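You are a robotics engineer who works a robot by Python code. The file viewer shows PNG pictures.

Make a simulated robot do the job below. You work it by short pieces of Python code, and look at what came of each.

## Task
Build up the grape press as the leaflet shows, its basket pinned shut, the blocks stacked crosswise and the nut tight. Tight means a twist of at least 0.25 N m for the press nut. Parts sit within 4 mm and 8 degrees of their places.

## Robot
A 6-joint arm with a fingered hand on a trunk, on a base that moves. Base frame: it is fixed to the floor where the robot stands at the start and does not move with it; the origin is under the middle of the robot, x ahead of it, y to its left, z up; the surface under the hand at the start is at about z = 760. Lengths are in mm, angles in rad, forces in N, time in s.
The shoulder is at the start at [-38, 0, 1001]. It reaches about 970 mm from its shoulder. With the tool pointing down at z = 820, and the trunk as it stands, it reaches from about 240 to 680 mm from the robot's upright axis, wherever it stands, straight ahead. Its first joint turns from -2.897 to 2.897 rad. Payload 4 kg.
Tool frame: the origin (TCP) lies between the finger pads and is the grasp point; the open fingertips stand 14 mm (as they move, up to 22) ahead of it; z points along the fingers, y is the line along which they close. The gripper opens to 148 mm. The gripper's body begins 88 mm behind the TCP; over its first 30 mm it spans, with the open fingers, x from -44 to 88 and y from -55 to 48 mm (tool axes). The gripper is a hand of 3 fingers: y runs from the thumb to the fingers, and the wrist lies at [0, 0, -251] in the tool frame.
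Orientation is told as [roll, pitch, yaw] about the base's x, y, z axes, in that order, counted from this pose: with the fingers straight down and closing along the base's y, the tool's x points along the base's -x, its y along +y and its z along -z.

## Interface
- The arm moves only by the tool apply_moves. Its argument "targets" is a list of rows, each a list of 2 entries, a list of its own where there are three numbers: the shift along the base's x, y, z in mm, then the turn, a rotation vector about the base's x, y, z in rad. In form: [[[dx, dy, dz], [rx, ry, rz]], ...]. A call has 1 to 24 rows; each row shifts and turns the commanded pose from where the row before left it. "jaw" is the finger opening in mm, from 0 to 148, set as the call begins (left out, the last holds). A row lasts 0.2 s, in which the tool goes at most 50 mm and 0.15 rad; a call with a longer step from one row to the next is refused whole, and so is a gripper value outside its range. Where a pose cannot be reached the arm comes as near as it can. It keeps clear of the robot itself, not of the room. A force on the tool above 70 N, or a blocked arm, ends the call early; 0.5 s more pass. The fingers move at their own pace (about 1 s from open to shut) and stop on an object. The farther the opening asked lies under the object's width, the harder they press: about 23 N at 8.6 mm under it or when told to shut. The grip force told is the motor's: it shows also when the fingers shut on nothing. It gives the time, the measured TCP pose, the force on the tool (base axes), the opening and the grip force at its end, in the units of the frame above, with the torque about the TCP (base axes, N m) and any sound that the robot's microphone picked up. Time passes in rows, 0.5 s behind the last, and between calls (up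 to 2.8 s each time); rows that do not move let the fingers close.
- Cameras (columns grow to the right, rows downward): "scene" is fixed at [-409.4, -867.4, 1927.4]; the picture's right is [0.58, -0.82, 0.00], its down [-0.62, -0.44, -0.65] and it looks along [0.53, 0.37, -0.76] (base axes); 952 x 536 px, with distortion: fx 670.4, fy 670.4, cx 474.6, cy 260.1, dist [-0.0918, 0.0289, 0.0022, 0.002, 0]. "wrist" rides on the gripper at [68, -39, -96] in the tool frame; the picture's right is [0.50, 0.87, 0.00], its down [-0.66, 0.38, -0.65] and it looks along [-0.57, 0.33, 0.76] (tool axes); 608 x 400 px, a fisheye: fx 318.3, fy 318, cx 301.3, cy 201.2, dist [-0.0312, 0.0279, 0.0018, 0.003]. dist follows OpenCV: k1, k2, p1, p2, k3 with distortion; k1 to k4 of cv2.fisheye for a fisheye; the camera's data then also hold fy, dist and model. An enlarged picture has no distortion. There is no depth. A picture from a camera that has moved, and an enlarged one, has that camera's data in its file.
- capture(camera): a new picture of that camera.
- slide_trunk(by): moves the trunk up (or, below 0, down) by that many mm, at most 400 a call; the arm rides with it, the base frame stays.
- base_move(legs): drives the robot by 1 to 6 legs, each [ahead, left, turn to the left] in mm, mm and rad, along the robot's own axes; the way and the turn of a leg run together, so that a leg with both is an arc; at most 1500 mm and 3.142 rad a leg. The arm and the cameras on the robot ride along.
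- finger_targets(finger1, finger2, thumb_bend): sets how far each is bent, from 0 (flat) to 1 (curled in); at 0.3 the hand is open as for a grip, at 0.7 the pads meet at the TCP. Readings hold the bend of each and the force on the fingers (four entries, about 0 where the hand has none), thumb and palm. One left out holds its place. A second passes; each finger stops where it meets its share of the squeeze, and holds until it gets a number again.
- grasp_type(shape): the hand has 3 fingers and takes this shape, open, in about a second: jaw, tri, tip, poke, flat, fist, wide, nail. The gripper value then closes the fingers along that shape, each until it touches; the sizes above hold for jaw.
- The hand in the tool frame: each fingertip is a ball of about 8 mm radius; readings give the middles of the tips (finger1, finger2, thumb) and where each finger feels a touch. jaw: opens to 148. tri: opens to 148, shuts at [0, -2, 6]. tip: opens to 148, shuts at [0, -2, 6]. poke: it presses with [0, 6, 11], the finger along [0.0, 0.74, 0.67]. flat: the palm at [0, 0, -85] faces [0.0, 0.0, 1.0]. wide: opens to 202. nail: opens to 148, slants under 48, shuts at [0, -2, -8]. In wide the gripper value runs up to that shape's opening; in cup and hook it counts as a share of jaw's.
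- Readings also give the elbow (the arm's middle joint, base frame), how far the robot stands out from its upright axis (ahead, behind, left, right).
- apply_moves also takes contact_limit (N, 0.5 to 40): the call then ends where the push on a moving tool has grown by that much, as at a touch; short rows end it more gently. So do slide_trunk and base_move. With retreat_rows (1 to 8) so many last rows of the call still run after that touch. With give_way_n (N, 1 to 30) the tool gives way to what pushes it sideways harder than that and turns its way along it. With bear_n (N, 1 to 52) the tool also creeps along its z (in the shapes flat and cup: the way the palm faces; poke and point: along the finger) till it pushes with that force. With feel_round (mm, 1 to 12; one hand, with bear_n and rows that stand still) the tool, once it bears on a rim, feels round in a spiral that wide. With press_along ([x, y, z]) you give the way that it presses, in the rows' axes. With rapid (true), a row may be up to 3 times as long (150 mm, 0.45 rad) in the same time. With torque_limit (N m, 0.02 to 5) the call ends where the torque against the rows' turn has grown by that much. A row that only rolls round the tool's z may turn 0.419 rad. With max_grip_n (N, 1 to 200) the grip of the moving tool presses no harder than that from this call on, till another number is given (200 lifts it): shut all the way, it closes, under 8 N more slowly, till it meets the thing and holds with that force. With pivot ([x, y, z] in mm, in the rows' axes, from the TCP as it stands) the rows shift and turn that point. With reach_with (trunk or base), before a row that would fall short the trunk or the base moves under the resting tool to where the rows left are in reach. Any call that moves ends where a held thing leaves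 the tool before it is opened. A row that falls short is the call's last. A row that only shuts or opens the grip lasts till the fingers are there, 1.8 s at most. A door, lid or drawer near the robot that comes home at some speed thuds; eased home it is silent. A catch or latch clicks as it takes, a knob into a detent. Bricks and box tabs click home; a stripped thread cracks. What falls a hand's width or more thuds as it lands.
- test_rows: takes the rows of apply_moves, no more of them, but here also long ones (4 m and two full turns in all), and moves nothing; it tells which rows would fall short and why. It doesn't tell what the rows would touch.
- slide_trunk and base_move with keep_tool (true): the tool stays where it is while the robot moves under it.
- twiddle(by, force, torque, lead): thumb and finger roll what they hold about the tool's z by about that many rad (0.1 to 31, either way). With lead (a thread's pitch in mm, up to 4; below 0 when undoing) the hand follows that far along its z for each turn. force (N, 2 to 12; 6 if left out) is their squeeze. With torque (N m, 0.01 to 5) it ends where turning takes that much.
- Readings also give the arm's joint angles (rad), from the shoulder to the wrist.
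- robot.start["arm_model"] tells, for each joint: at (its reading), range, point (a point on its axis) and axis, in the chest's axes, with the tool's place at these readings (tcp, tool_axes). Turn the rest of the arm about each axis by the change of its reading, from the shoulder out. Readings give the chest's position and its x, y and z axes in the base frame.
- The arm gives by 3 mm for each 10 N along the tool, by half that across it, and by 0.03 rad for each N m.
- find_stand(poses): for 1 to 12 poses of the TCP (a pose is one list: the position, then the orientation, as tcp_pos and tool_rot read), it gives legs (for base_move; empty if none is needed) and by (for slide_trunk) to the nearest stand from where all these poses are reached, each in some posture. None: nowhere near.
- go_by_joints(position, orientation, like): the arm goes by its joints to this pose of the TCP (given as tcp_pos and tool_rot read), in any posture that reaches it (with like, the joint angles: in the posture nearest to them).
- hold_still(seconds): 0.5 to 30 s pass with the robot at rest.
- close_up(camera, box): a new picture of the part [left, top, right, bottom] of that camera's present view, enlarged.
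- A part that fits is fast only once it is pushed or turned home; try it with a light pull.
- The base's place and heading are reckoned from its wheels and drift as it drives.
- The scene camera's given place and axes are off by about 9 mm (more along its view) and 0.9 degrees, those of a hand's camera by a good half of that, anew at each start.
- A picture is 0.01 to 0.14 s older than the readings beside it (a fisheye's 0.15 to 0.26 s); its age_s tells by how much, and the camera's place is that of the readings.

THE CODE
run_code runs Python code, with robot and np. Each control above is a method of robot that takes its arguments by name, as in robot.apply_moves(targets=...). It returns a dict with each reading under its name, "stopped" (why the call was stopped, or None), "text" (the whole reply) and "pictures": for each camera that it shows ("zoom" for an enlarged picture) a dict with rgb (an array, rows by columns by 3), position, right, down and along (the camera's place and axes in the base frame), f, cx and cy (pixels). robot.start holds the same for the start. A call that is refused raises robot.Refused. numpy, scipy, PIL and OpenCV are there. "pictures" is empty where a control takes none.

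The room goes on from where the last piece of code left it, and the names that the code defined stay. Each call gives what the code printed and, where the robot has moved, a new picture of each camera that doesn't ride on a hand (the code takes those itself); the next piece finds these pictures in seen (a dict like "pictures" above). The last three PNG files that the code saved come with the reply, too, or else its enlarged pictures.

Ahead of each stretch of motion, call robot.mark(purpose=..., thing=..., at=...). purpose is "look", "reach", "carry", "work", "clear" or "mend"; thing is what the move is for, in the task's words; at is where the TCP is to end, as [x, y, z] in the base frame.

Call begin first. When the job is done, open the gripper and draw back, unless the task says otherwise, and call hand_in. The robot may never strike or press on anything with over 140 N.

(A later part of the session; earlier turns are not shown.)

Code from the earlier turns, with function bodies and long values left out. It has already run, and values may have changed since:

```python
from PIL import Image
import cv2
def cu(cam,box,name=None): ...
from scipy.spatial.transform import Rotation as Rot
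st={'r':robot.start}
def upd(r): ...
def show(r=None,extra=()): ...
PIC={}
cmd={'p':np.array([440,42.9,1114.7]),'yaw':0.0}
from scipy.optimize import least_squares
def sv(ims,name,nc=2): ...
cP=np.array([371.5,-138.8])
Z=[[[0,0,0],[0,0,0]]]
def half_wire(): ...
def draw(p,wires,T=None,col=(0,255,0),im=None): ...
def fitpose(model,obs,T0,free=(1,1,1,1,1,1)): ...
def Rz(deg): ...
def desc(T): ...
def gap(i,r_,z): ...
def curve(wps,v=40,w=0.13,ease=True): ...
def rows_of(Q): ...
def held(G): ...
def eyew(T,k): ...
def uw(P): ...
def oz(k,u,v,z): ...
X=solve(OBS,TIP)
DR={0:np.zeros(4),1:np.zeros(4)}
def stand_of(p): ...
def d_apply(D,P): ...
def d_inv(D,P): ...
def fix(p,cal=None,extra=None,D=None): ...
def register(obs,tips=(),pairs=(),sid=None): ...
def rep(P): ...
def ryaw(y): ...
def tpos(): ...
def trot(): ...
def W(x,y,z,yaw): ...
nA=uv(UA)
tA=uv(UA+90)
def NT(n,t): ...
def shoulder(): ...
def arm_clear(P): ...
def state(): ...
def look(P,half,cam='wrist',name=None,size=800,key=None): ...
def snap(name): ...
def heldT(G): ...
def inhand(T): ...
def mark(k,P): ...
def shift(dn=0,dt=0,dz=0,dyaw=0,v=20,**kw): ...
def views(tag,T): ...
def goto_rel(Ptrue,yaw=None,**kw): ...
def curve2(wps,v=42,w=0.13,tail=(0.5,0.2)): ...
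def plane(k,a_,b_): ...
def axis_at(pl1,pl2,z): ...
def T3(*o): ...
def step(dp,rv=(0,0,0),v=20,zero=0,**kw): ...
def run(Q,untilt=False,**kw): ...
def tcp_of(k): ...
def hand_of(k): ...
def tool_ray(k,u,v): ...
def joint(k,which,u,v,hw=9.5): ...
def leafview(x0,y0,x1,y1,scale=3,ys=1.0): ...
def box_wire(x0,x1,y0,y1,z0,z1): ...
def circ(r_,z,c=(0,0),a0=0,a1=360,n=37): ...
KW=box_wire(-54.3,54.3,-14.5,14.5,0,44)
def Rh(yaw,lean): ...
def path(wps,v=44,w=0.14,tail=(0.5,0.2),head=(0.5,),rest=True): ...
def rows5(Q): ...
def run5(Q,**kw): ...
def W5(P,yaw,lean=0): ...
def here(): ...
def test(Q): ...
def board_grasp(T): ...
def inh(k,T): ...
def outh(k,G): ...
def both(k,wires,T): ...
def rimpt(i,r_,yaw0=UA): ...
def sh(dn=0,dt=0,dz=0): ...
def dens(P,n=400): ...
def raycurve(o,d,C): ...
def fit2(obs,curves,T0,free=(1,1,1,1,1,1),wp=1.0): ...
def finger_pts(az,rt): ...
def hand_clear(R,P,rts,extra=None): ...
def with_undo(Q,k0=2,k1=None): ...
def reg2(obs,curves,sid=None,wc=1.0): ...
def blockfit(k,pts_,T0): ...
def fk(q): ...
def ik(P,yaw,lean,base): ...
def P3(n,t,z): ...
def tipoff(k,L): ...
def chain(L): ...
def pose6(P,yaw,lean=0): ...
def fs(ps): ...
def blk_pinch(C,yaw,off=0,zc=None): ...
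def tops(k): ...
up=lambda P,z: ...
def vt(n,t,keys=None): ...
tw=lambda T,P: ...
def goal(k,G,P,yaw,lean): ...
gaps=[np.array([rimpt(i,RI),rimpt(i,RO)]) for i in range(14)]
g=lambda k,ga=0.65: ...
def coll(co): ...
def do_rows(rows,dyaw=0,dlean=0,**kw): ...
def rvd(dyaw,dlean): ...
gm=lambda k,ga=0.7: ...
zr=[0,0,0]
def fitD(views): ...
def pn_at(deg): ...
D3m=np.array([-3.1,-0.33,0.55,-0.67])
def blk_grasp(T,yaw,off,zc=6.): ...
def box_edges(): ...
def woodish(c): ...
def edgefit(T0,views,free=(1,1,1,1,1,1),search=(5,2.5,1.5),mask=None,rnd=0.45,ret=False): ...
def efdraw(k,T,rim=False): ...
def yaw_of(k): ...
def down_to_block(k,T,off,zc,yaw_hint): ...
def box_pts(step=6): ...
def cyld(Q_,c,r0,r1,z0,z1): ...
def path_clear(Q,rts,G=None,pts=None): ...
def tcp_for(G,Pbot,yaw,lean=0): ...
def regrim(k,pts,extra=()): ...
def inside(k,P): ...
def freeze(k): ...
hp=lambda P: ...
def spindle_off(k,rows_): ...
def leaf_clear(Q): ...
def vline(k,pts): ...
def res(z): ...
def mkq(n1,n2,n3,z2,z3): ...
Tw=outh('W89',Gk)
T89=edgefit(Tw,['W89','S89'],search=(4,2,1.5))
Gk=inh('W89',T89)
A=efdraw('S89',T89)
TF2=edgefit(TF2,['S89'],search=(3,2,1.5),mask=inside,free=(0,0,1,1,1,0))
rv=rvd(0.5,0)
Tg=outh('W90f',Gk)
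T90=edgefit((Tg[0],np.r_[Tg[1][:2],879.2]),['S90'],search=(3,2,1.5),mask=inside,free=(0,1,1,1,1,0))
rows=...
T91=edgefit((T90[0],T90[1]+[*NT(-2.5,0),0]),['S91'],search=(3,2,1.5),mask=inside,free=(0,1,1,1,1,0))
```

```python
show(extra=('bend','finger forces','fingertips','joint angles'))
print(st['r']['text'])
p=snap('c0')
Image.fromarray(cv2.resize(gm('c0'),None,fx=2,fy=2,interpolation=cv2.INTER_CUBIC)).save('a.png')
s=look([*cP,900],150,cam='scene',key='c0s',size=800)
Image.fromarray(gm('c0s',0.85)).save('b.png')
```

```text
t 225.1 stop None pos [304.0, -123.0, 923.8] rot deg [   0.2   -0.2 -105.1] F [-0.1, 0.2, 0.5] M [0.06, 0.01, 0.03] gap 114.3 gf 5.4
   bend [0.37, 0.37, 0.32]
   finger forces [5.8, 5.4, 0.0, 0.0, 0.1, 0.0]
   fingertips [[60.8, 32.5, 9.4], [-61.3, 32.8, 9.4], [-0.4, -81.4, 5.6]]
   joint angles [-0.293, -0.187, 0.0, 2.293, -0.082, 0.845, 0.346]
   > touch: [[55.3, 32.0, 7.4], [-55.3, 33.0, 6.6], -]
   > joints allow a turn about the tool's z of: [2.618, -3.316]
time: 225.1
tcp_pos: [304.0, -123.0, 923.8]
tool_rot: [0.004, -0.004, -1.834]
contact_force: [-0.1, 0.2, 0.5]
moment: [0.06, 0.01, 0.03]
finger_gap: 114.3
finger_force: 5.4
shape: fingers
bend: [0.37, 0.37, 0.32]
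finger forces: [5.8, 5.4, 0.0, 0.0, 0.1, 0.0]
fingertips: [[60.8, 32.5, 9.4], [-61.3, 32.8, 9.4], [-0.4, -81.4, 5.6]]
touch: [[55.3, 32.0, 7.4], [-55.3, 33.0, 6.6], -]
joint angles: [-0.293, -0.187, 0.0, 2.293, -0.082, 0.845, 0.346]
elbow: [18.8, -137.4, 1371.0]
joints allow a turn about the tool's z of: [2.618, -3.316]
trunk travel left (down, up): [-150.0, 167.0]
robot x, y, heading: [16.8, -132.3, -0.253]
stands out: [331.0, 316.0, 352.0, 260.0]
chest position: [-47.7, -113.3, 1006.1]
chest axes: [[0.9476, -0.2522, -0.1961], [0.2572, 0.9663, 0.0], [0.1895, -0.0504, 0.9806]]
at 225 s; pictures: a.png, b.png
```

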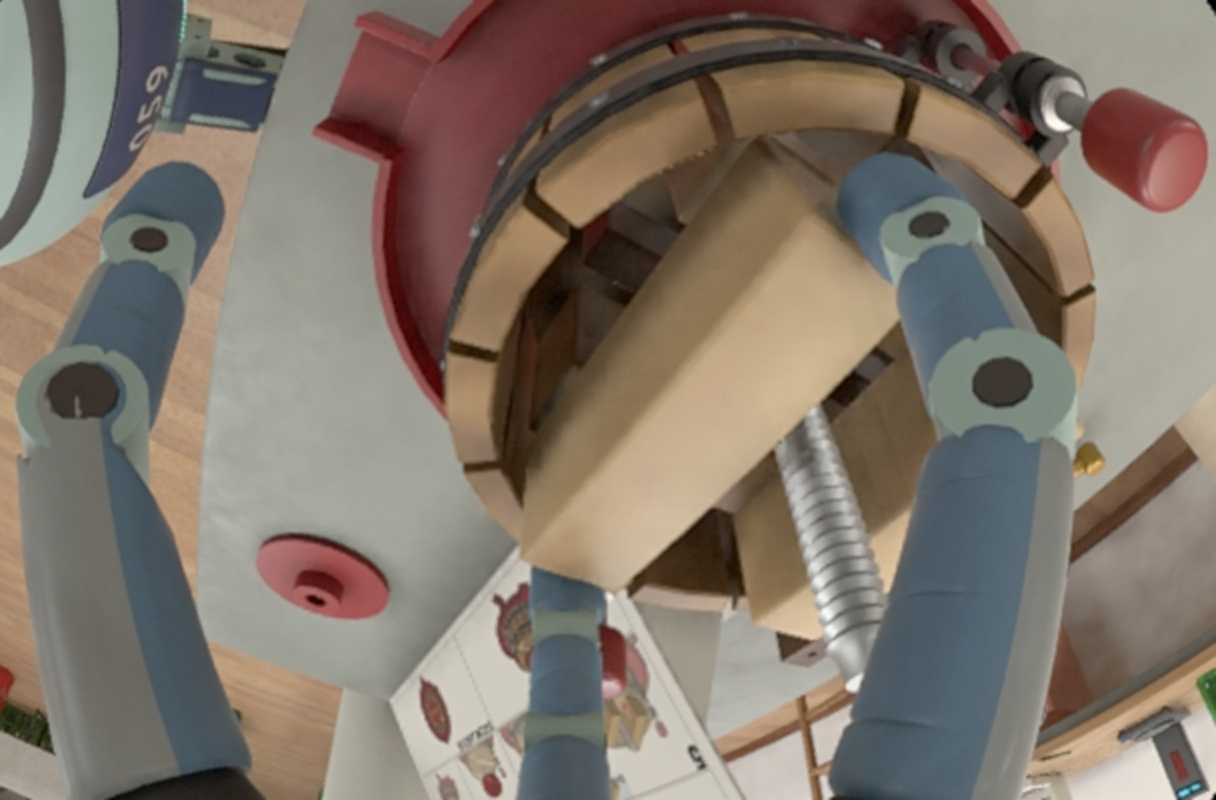

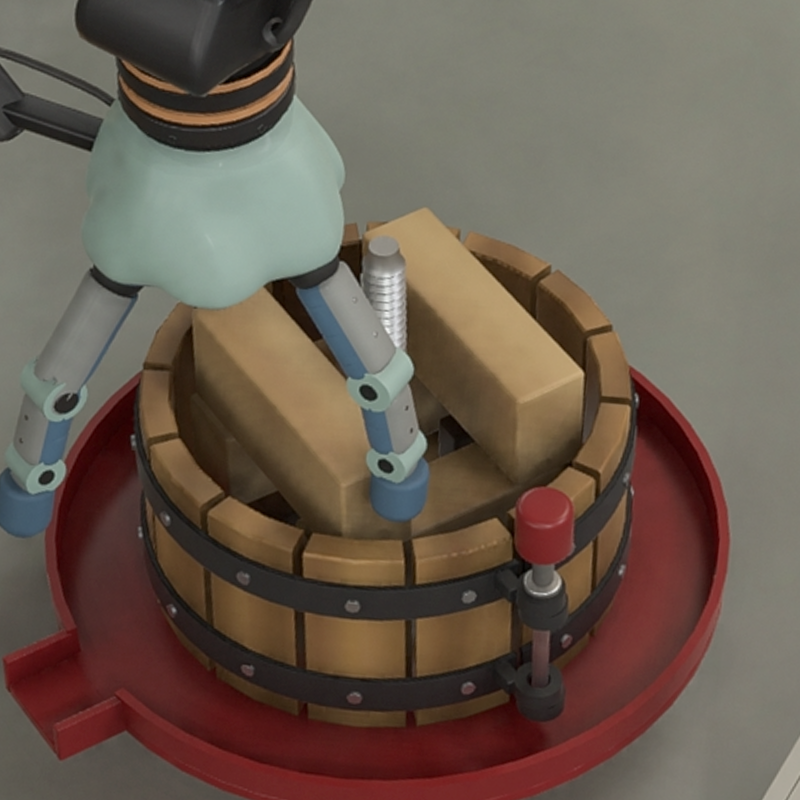

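```python
DR[3]=D3m.copy()
robot.mark(purpose='clear',thing='fourth block',at=[304,-123,924])
r=upd(robot.finger_targets(finger1=0.3,finger2=0.3)); show(extra=('bend','finger forces','fingertips'))
```

```text
t 226.4 stop None pos [304.3, -122.6, 923.4] rot deg [   0.2   -0.3 -105.1] F [1.3, -0.3, 0.0] M [-0.03, 0.01, -0.02] gap 124.7 gf 0.0
   bend [0.3, 0.31, 0.31]
   finger forces [0.0, 0.0, 0.0, 0.1, 0.0, 0.0]
   fingertips [[71.0, 37.9, 7.9], [-70.3, 37.4, 7.8], [-0.4, -81.8, 4.8]]
   > mean force: [-0.13, -0.15, 0.97]
at 226 s; pictures: scene
```

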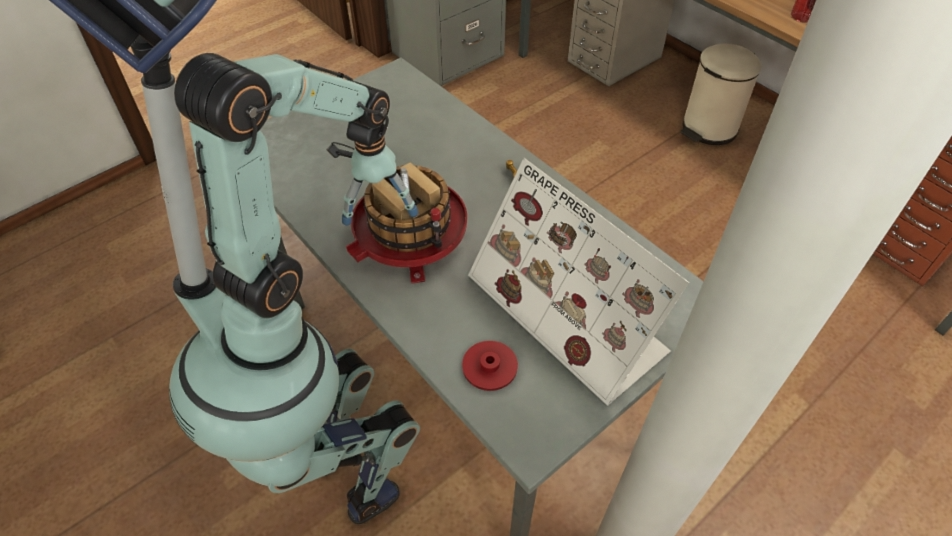

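```python
s=look([*cP,900],150,cam='scene',key='c1s',size=800)
print('before');desc(T91)
Ta=edgefit(T91,['c0s'],free=(0,0,1,1,1,0),mask=inside) if False else None
a=PIC['c0s']['rgb'].astype(float); b=PIC['c1s']['rgb'].astype(float)
sv([gm('c0s',0.85),gm('c1s',0.85)],'a.png')
p=cu('scene',[490,255,650,375]); Image.fromarray(p['rgb']).save('b.png'); print(p['rgb'].shape)
```

```text
before
  at [ 334.5 -128.7  879.2] ZYX deg [-105.92    0.17   -1.45]
(537, 952, 3)
at 226 s; pictures: a.png, b.png
```

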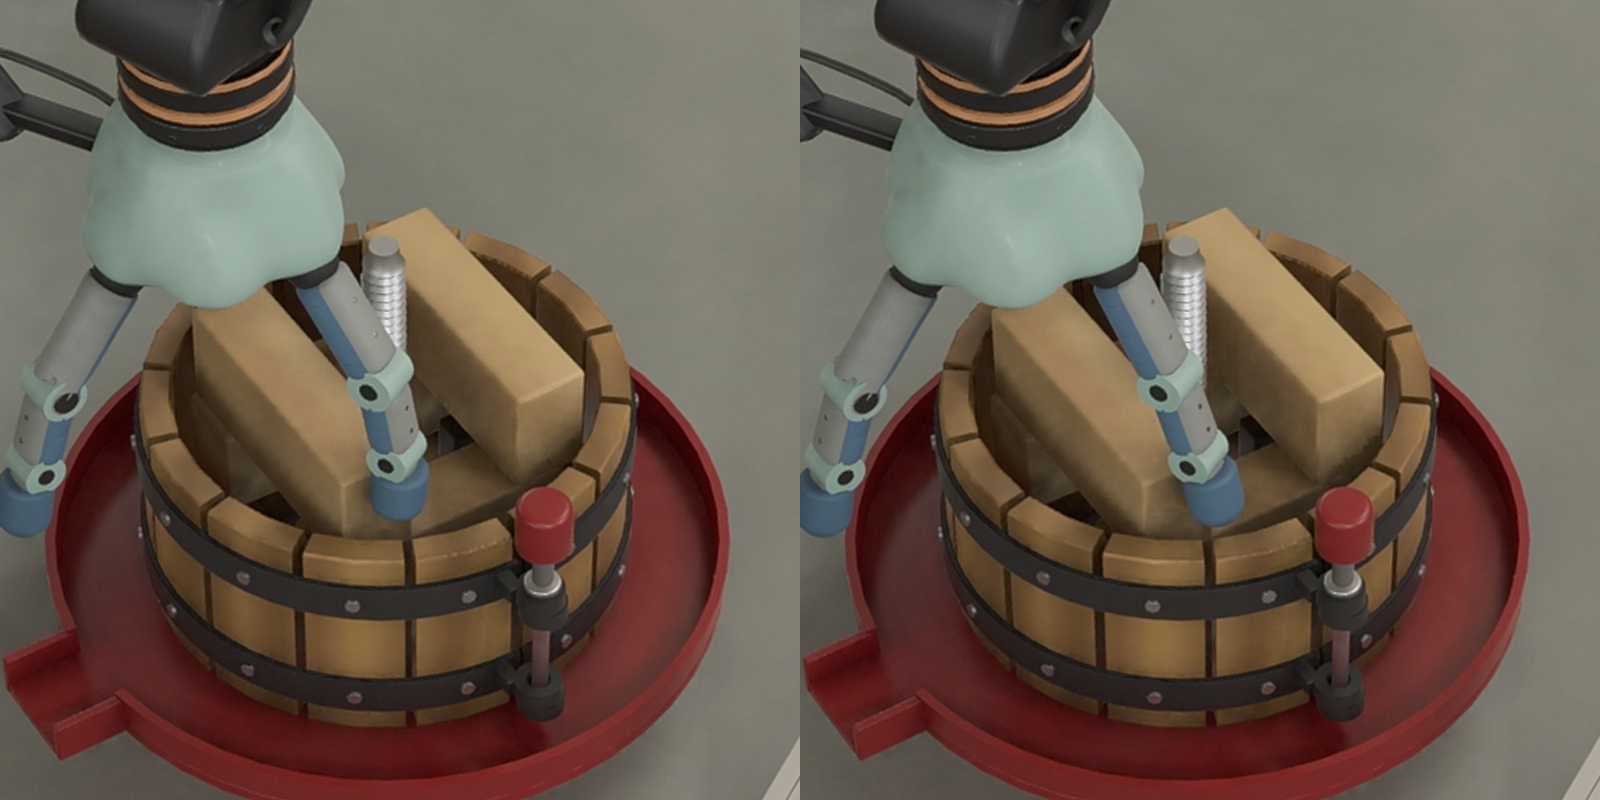

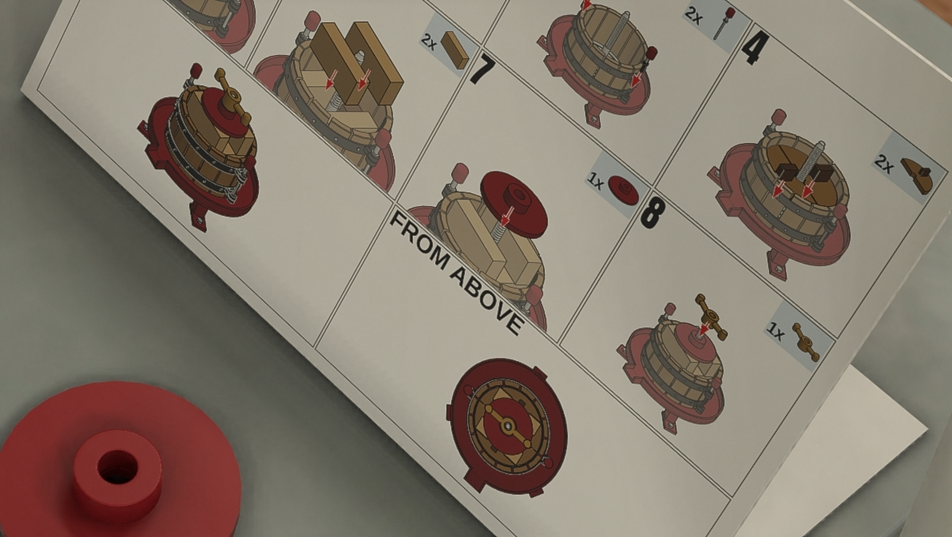

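```python
print(here(),tpos(),DR[3])
Pp=np.array(X['plate'][:2]); print(Pp,Pp@nA,Pp@tA)
h=here()
def NTc(n,t,z): return [*(cP+NT(n,t)),z]
Q=path([W5([*(h[:2]+NT(-1,0)),945],-105),W5(NTc(-70,-20,975),-103),W5(NTc(-62,-130,972),-92),W5(NTc(-70,-290,920),-74),W5([Pp[0]-5,Pp[1],845],-60)])
print(len(Q)); test(Q); path_clear(Q,(82,82,82)); leaf_clear(Q)
# clearance of the fingers to the upper blocks
def blk_clear(Q,rts):
    m=999
    Qd=np.stack([np.interp(np.linspace(0,len(Q)-1,4*len(Q)),np.arange(len(Q)),Q[:,i]) for i in range(5)],1)
    out=[]
    for q in Qd:
        R=Rh(q[3]+DR[3][3],q[4]); P=d_apply(DR[3],q[:3])
        W_=np.vstack([finger_pts(a_,r_) for a_,r_ in zip((30,150,-90),rts)])@R.T+P
        n_=(W_[:,:2]-cP)@nA; t_=(W_[:,:2]-cP)@tA
        d=np.linalg.norm(np.c_[np.maximum(np.abs(np.abs(n_)-38.5)-16,0),np.maximum(np.abs(t_)-54,0),np.maximum(W_[:,2]-923.5,0)],axis=1).min()-8.5
        out.append(round(d))
    print('blocks',out[:24])
blk_clear(Q,(81,81,82)); print(Q.round(0))
```

```text
[ 301.15589595 -121.61691737  923.87741745] [ 303.28095923 -121.82306679  923.95      ] [-3.1  -0.33  0.55 -0.67]
[ 183.57094313 -485.80813922] 306.72112933562653 -419.08231663044853
15
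every row is in reach
{'f1-wall': 10, 'f2-wall': 10, 'f1-sp': 17}
leaflet 63
blocks [4, 5, 6, 8, 11, 15, 20, 27, 34, 37, 37, 37, 36, 36, 36, 36, 35, 35, 34, 34, 33, 35, 37, 41]
[[ 302. -122.  923. -104.    0.]
 [ 301. -122.  944. -104.    0.]
 [ 300. -144.  974. -102.    0.]
 [ 293. -185.  974.  -98.    0.]
 [ 285. -225.  972.  -94.    0.]
 [ 275. -265.  970.  -89.    0.]
 [ 265. -304.  961.  -85.    0.]
 [ 253. -342.  948.  -81.    0.]
 [ 240. -377.  932.  -77.    0.]
 [ 226. -412.  913.  -72.    0.]
 [ 211. -443.  891.  -67.    0.]
 [ 195. -470.  864.  -63.    0.]
 [ 187. -483.  850.  -60.    0.]
 [ 184. -488.  844.  -59.    0.]
 [ 184. -488.  844.  -59.    0.]]
at 226 s; pictures: scene
```

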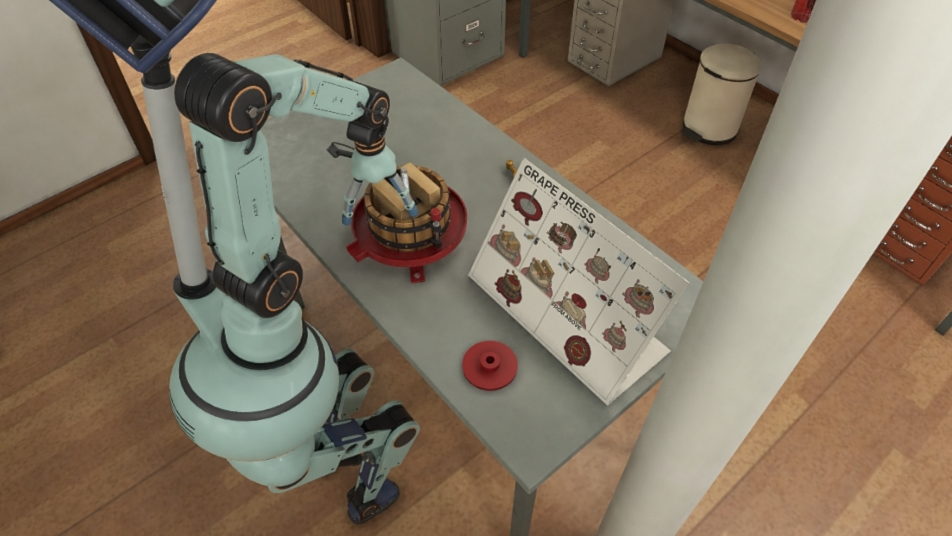

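```python
Q=path([W5([*(h[:2]+NT(-1,0)),958],-105),W5(NTc(-72,-25,978),-103),W5(NTc(-62,-130,972),-92),W5(NTc(-70,-290,920),-74),W5([Pp[0]-5,Pp[1],845],-60)])
test(Q); path_clear(Q,(82,82,82)); blk_clear(Q,(81,81,82))
robot.mark(purpose='reach',thing='red press plate',at=[float(x) for x in Q[-1,:3].round()])
r=run5(Q,jaw=148); show(extra=('fingertips','joint angles'))
snap('p0'); look([*Pp,775],80,key='p0z')
look([*cP,900],130,cam='scene',key='c2s',size=800)
Image.fromarray(gm('p0z',0.8)).save('a.png'); Image.fromarray(gm('c2s',0.85)).save('b.png')
```

```text
every row is in reach
{'f1-wall': 10, 'f2-wall': 10, 'f1-sp': 19}
blocks [4, 5, 6, 9, 12, 15, 21, 28, 36, 39, 39, 39, 39, 39, 38, 37, 37, 36, 35, 34, 33, 34, 36, 39]
t 229.6 stop None pos [183.8, -488.3, 843.2] rot deg [  0.6  -0.3 -60.1] F [0.3, 0.0, 0.7] M [-0.04, 0.02, 0.01] gap 146.9 gf 0.1
   fingertips [[70.9, 40.9, 6.0], [-71.0, 40.7, 5.6], [-0.4, -81.8, 4.8]]
   joint angles [0.85, 0.232, 0.0, 2.086, 0.246, 0.702, -1.81]
   > joints allow a turn about the tool's z of: [4.712, -1.222]
at 230 s; pictures: scene, a.png, b.png
```

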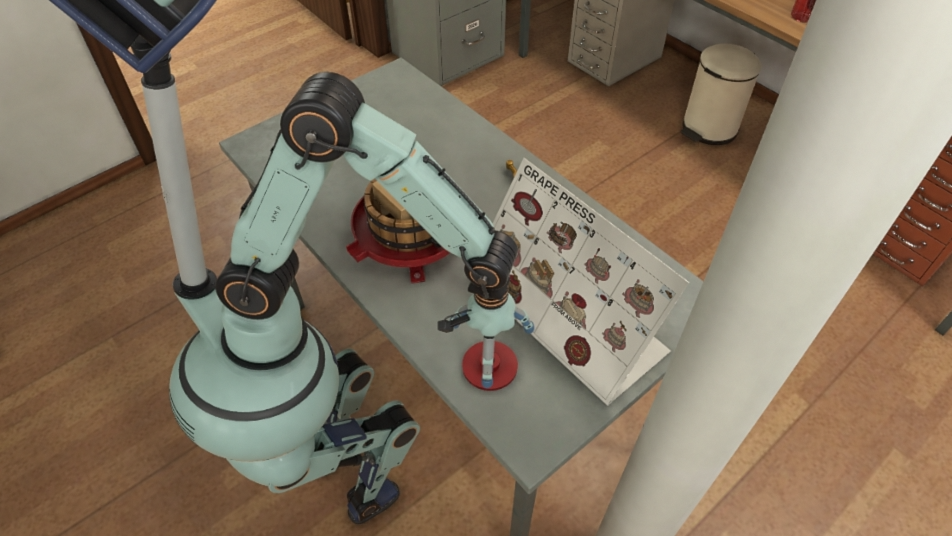

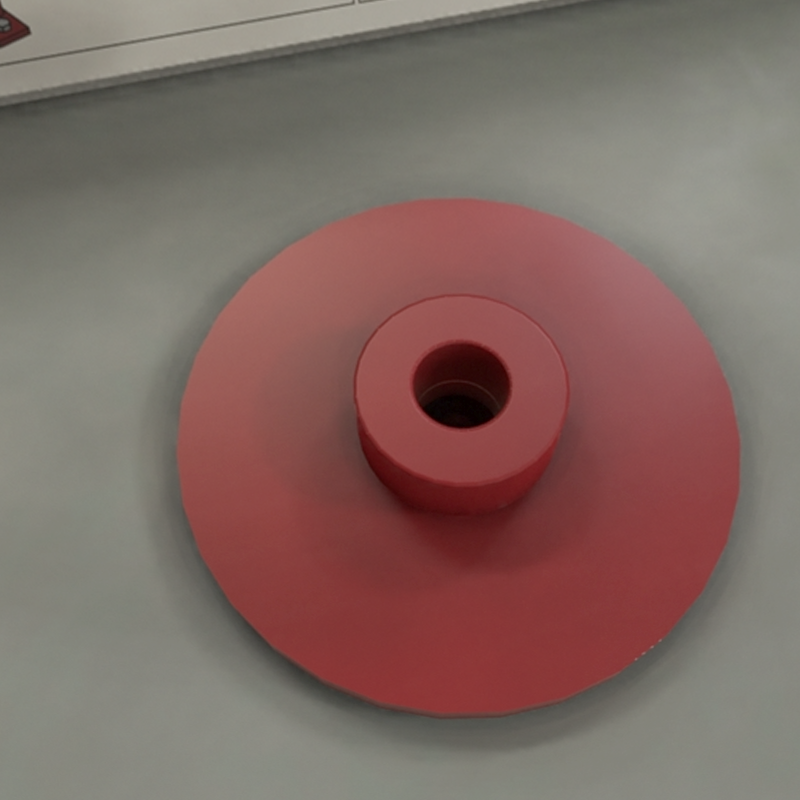

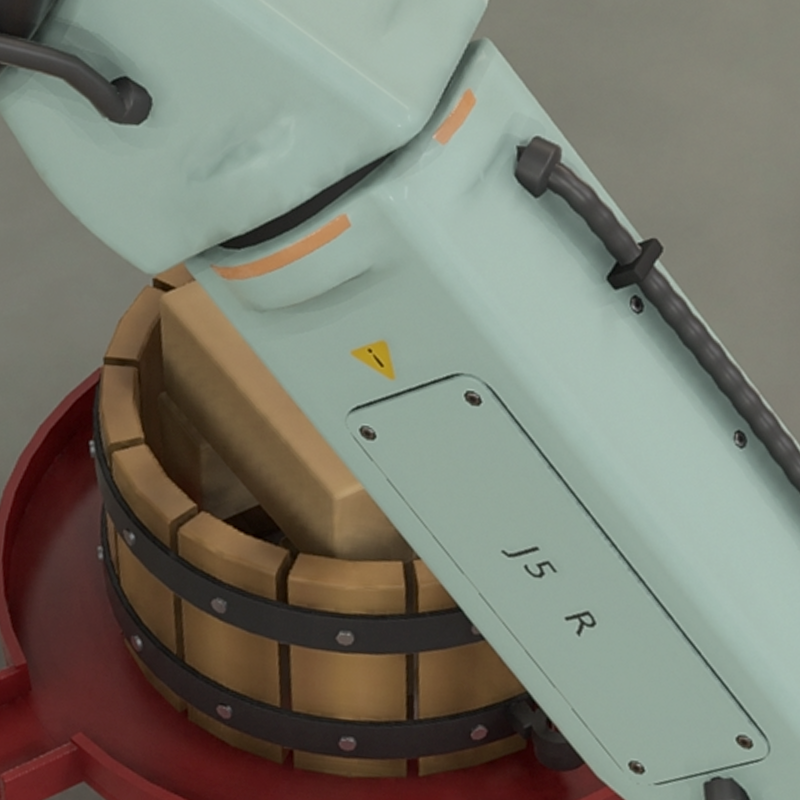

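```python
hub=[(462,294),(520,310),(558,345),(569,388),(560,432),(520,473),(463,486),(405,472),(366,432),(355,388),(366,346),(405,309)]
hole=[(462,340),(497,353),(511,384),(497,415),(462,428),(427,415),(413,384),(427,353)]
far=[(460,198),(600,232),(690,307),(738,420),(320,234),(230,307),(181,420)]
near=[(460,717),(600,685),(690,610),(330,692),(235,615)]
def cfit(k,pts,z):
    P=np.array([oz(k,x,y,z)[:2] for x,y in pts]); s=least_squares(lambda c: np.hypot(*(P-c[:2]).T)-c[2],[*P.mean(0),20]); return s.x.round(2),np.abs(s.fun).max().round(2)
for z in (780,783,785,788): print(z,cfit('p0z',hub,z),cfit('p0z',hole,z))
for z in (760,764,768,772): print(z,cfit('p0z',far,z),cfit('p0z',near,z))
print(hand_of('p0z')[1],tpos())
print([ (z,oz('p0z',463,515,z).round(1)) for z in (766,768,770,772)])
```

```text
780 (array([ 180.64, -487.66,   20.37]), np.float64(0.3)) (array([ 181.12, -487.88,    9.34]), np.float64(0.13))
783 (array([ 179.38, -486.74,   19.98]), np.float64(0.3)) (array([ 179.86, -486.96,    9.16]), np.float64(0.13))
785 (array([ 178.55, -486.12,   19.71]), np.float64(0.29)) (array([ 179.02, -486.34,    9.04]), np.float64(0.13))
788 (array([ 177.29, -485.2 ,   19.32]), np.float64(0.29)) (array([ 177.75, -485.41,    8.86]), np.float64(0.13))
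760 (array([ 181.87, -489.39,   58.35]), np.float64(0.78)) (array([ 181.72, -487.52,   58.39]), np.float64(0.47))
764 (array([ 180.36, -488.26,   57.02]), np.float64(0.76)) (array([ 180.22, -486.43,   57.06]), np.float64(0.46))
768 (array([ 178.85, -487.13,   55.69]), np.float64(0.74)) (array([ 178.71, -485.35,   55.72]), np.float64(0.45))
772 (array([ 177.34, -486.  ,   54.36]), np.float64(0.73)) (array([ 177.2 , -484.26,   54.39]), np.float64(0.44))
[ 180.15379982 -485.76369948  845.18443135] [ 178.51290707 -486.0890042   843.75      ]
[(766, array([ 162.3, -477.8,  766. ])), (768, array([ 161.7, -477.3,  768. ])), (770, array([ 161.2, -476.9,  770. ])), (772, array([ 160.6, -476.4,  772. ]))]
at 230 s; pictures: none, as the robot has not moved
```

```python
d=Rz(-DR[3][3])@np.array([-1.6,-0.3,-57.5])
rows=[[(d*f).tolist(),[0,0,0]] for f in (0.28,0.32,0.25,0.15)]+Z
robot.mark(purpose='reach',thing='red press plate',at=[float(x) for x in (cmd['p']+d).round()])
r=do_rows(rows,jaw=64); show(extra=('fingertips','finger forces'))
snap('p1'); look([*Pp,780],60,key='p1z')
look([*Pp,785],70,cam='scene',key='p1s',size=800)
sv([gm('p1z',0.8),gm('p1s',0.8)],'a.png')
```

```text
t 231.0 stop None pos [184.6, -486.9, 786.3] rot deg [  0.6  -0.4 -60.2] F [0.2, -0.2, -0.8] M [0.0, 0.0, -0.03] gap 75.6 gf 3.1
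   fingertips [[36.7, 21.1, 6.2], [-36.4, 20.7, 6.0], [-0.3, -49.0, 5.5]]
   finger forces [0.0, 0.1, 0.0, 0.1, 0.0, 0.1]
   > joints allow a turn about the tool's z of: [4.887, -1.047]
at 231 s; pictures: scene, a.png
```

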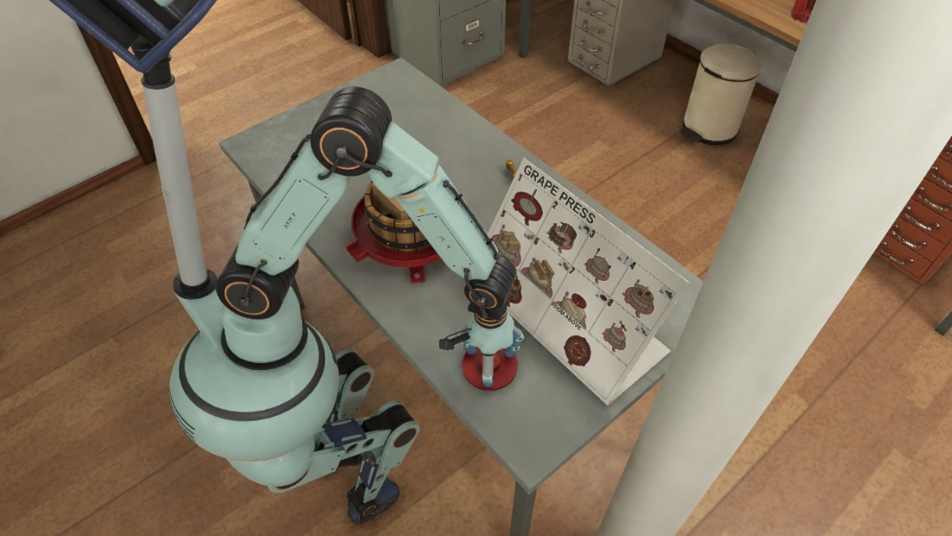

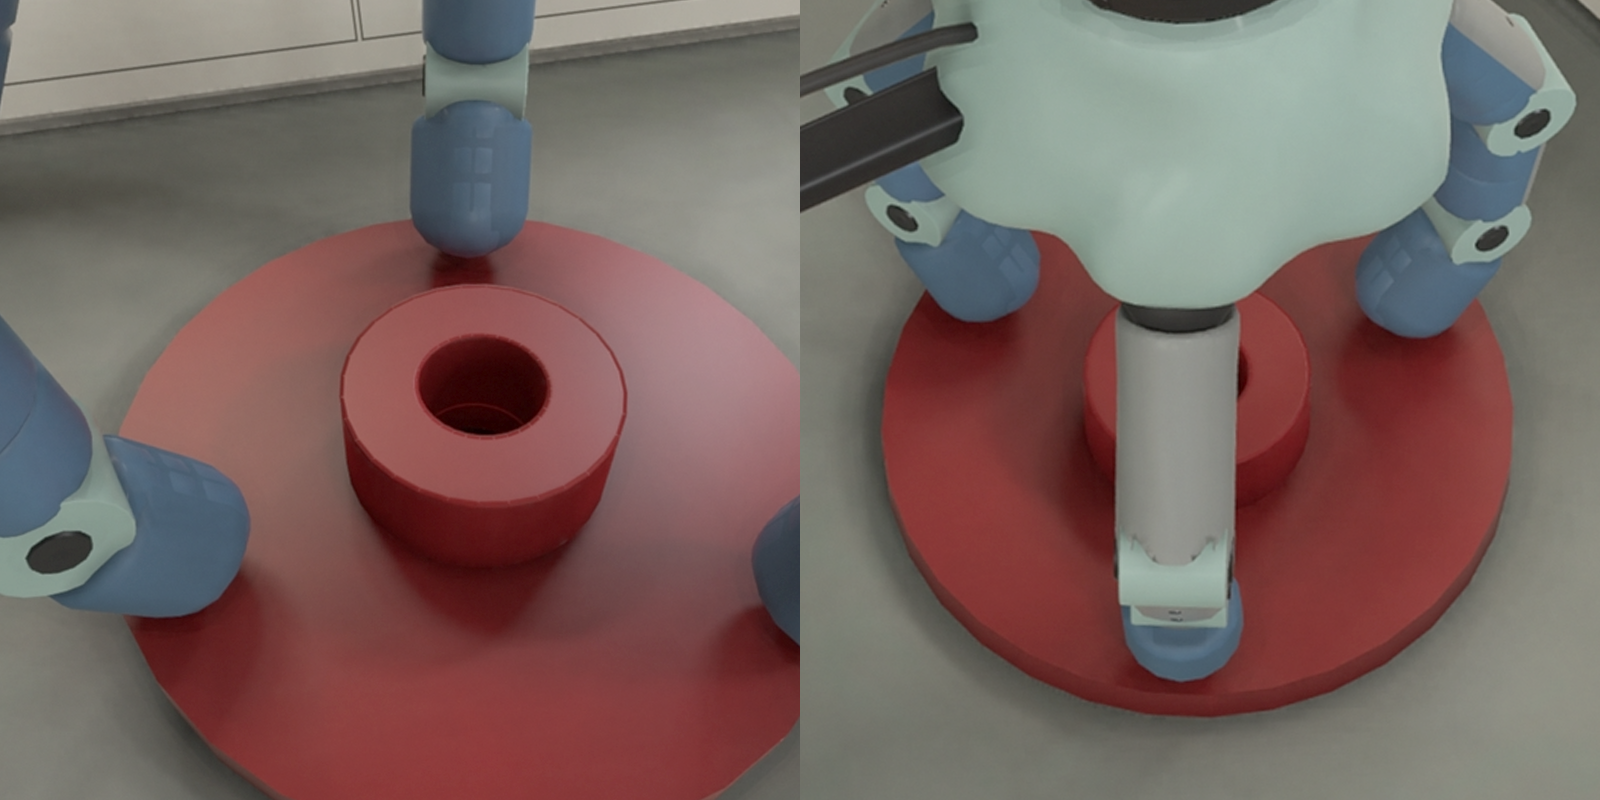

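```python
hub1=[(483,284),(560,301),(610,345),(627,397),(610,450),(560,488),(483,504),(410,488),(358,448),(341,392),(358,341),(410,299)]
hole1=[(483,334),(530,348),(551,386),(530,424),(483,438),(436,424),(415,384),(436,348)]
Rt,Pt=hand_of('p1z'); print(Pt)
for z in (783,785,787,789):
    c,e=cfit('p1z',hub1,z); c2,e2=cfit('p1z',hole1,z); print(z,c,e,c2,e2,'in hand',(Rt.T@(np.array([*c2[:2],z])-Pt)).round(1))
print([ (z,oz('p1z',480,566,z).round(1)) for z in (766,768,770,772)])
print(T3(('p0z',462,383),('p1z',483,384)))
```

```text
[ 179.28984708 -486.68054306  786.96485152]
783 [ 179.35 -487.45   19.95] 0.52 [ 179.31 -487.38    9.52] 0.28 in hand [-0.6 -0.4  4. ]
785 [ 177.98 -486.46   19.53] 0.51 [ 177.95 -486.39    9.32] 0.27 in hand [ 0.9 -1.   1.9]
787 [ 176.62 -485.47   19.11] 0.5 [ 176.58 -485.4     9.12] 0.27 in hand [ 2.4 -1.7 -0.1]
789 [ 175.25 -484.47   18.68] 0.49 [ 175.22 -484.41    8.91] 0.26 in hand [ 4.  -2.4 -2.1]
[(766, array([ 162.4, -477.8,  766. ])), (768, array([ 161.6, -477.1,  768. ])), (770, array([ 160.7, -476.5,  770. ])), (772, array([ 159.9, -475.8,  772. ]))]
(array([ 180.03154642, -487.5121875 ,  782.09826996]), [0.3, 0.3])
at 231 s; pictures: none, as the robot has not moved
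```

```python
robot.mark(purpose='reach',thing='red press plate',at=[184,-487,783])
r=do_rows([[[0,0,-3.5],[0,0,0]]]+Z*5,jaw=0,max_grip_n=20); show(extra=('fingertips','finger forces'))
snap('p2'); look([*Pp,780],60,key='p2z')
Image.fromarray(gm('p2z',0.8)).save('a.png')
```

```text
t 232.9 stop None pos [183.7, -486.3, 781.5] rot deg [  0.5  -0.3 -60.3] F [0.1, 0.9, 1.1] M [-0.03, 0.02, -0.06] gap 34.8 gf 20.0
   fingertips [[18.3, 11.8, 5.7], [-21.6, 13.1, 5.6], [0.3, -26.2, 5.5]]
   finger forces [18.0, 17.7, 0.0, 0.0, 17.9, 0.0]
   > mean force: [0.26, 0.38, 2.53]
   > touch: [[15.5, 8.8, 6.5], [-18.6, 9.9, 5.8], [-0.3, -21.3, 6.0]]
   > joints allow a turn about the tool's z of: [4.887, -1.047]
at 233 s; pictures: scene, a.png
```

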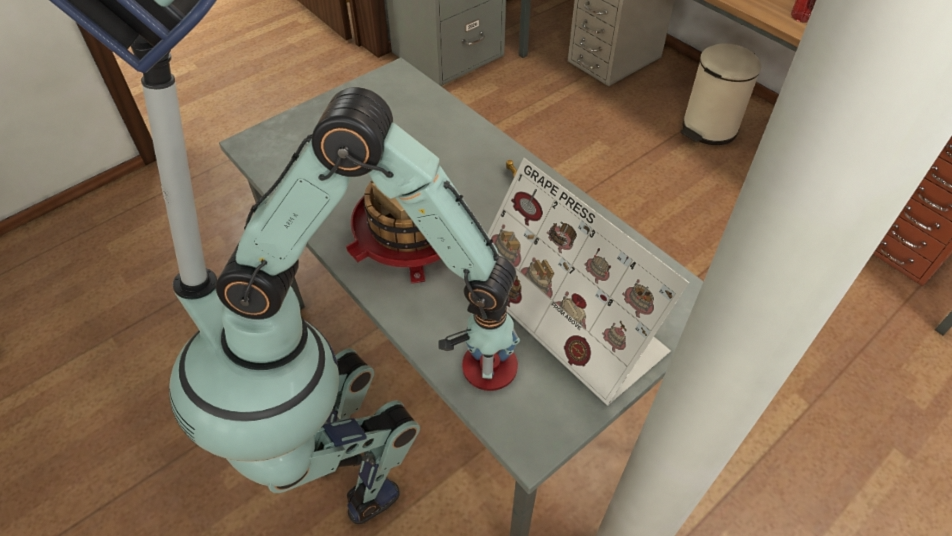

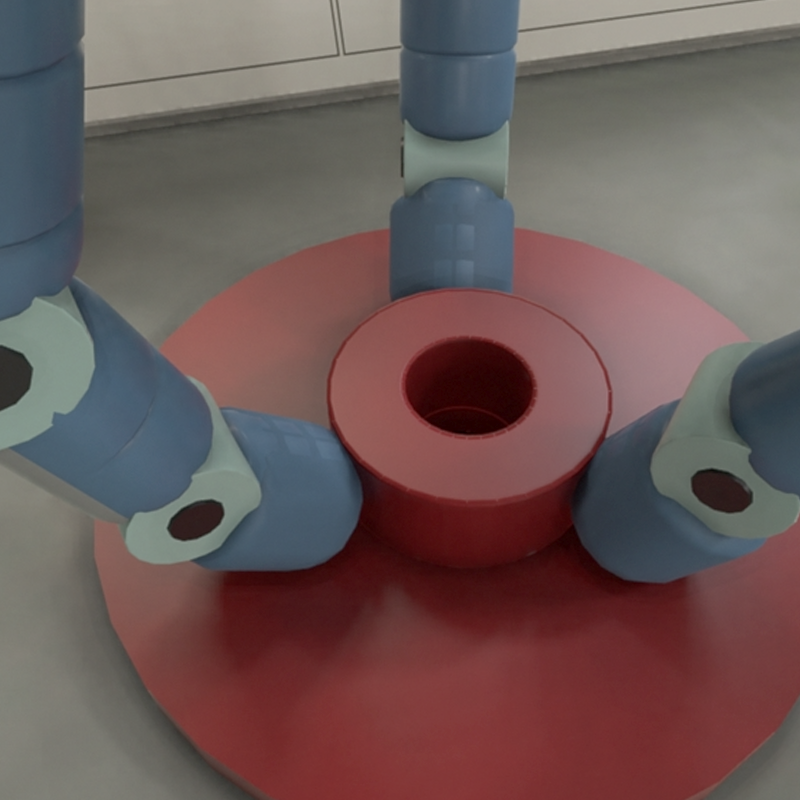

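```python
h=here(); print(h,tpos())
PLP=np.vstack([circ(55,0),circ(55,8),circ(30,0)])
Gp=(np.diag([1,-1,-1.]),np.array([-2,-1.3,22.]))
Q=path([W5([*h[:2],815],-60),W5(NTc(-68,-310,895),-55),W5(NTc(-42,-200,965),-47),W5(NTc(-20,-95,1003),-38),W5(NTc(0,0,1005),-30)],v=42,head=(0.3,0.6),tail=(0.6,0.3))
print(len(Q)); test(Q); path_clear(Q,(25,25,26),Gp,PLP); leaf_clear(Q); print(Q.round(0))
```

```text
[ 176.97094313 -486.10813922  784.        ] [ 178.43630078 -484.0879716   782.05      ]
16
every row is in reach
{'held-sp': 12, 'f1-sp': 23, 'f2-sp': 24}
leaflet 34
[[ 182. -488.  783.  -59.    0.]
 [ 182. -488.  796.  -59.    0.]
 [ 183. -488.  821.  -59.    0.]
 [ 197. -468.  854.  -58.    0.]
 [ 216. -440.  879.  -56.    0.]
 [ 234. -411.  903.  -54.    0.]
 [ 250. -381.  927.  -51.    0.]
 [ 267. -349.  949.  -49.    0.]
 [ 284. -316.  967.  -46.    0.]
 [ 301. -282.  985.  -43.    0.]
 [ 318. -247.  999.  -39.    0.]
 [ 337. -210. 1003.  -36.    0.]
 [ 356. -172. 1004.  -32.    0.]
 [ 367. -150. 1004.  -30.    0.]
 [ 373. -139. 1004.  -29.    0.]
 [ 373. -139. 1004.  -29.    0.]]
at 233 s; pictures: scene
```

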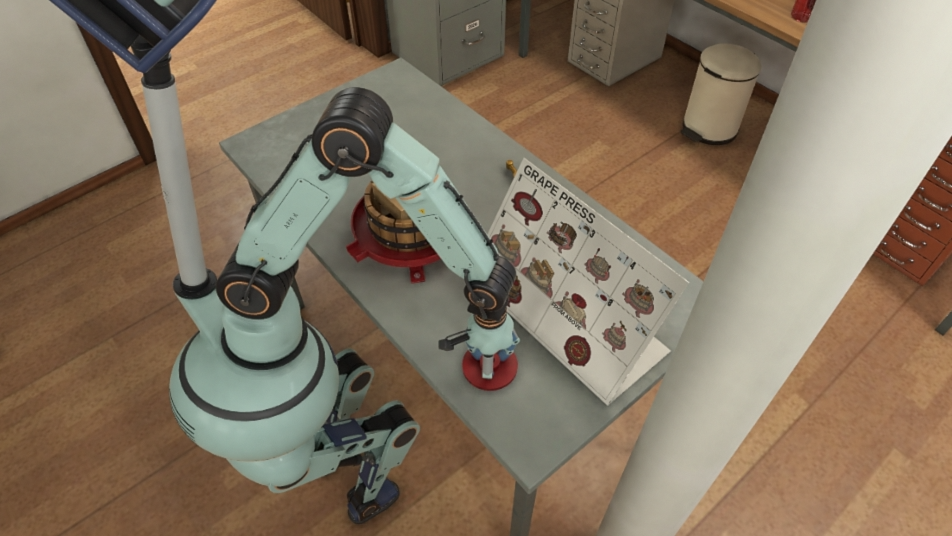

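```python
Q=path([W5([*h[:2],815],-60),W5(NTc(-68,-310,895),-55),W5(NTc(-42,-200,967),-47),W5(NTc(-20,-95,1007),-38),W5(NTc(0,0,1008),-30)],v=42,head=(0.3,0.6),tail=(0.6,0.3))
test(Q)
robot.mark(purpose='carry',thing='red press plate',at=[373,-139,945])
r=run5(Q); show(extra=('fingertips','finger forces'))
snap('p3'); look([*cP,1000],60,key='p3z'); look([*(cP-45*nA),899],120,key='p3r')
look([*cP,960],120,cam='scene',key='p3s',size=800)
sv([gm('p3z',0.8),gm('p3s',0.8)],'a.png'); Image.fromarray(cv2.resize(gm('p3'),None,fx=2,fy=2,interpolation=cv2.INTER_CUBIC)).save('b.png')
Image.fromarray(gm('p3r',0.7)).save('c.png')
```

```text
every row is in reach
t 236.2 stop None pos [375.1, -138.1, 1006.1] rot deg [  0.3  -0.2 -30.2] F [1.2, 0.5, -6.7] M [-0.03, 0.01, -0.01] gap 34.6 gf 19.7
   fingertips [[19.6, 11.0, 6.1], [-20.5, 13.0, 5.5], [-0.5, -26.1, 5.0]]
   finger forces [17.1, 17.2, 0.0, 0.0, 17.4, 0.0]
   > touch: [[16.6, 8.4, 6.5], [-16.8, 10.9, 6.0], [-1.0, -20.6, 5.9]]
   > joints allow a turn about the tool's z of: [4.014, -1.92]
at 236 s; pictures: scene, a.png, b.png, c.png
```

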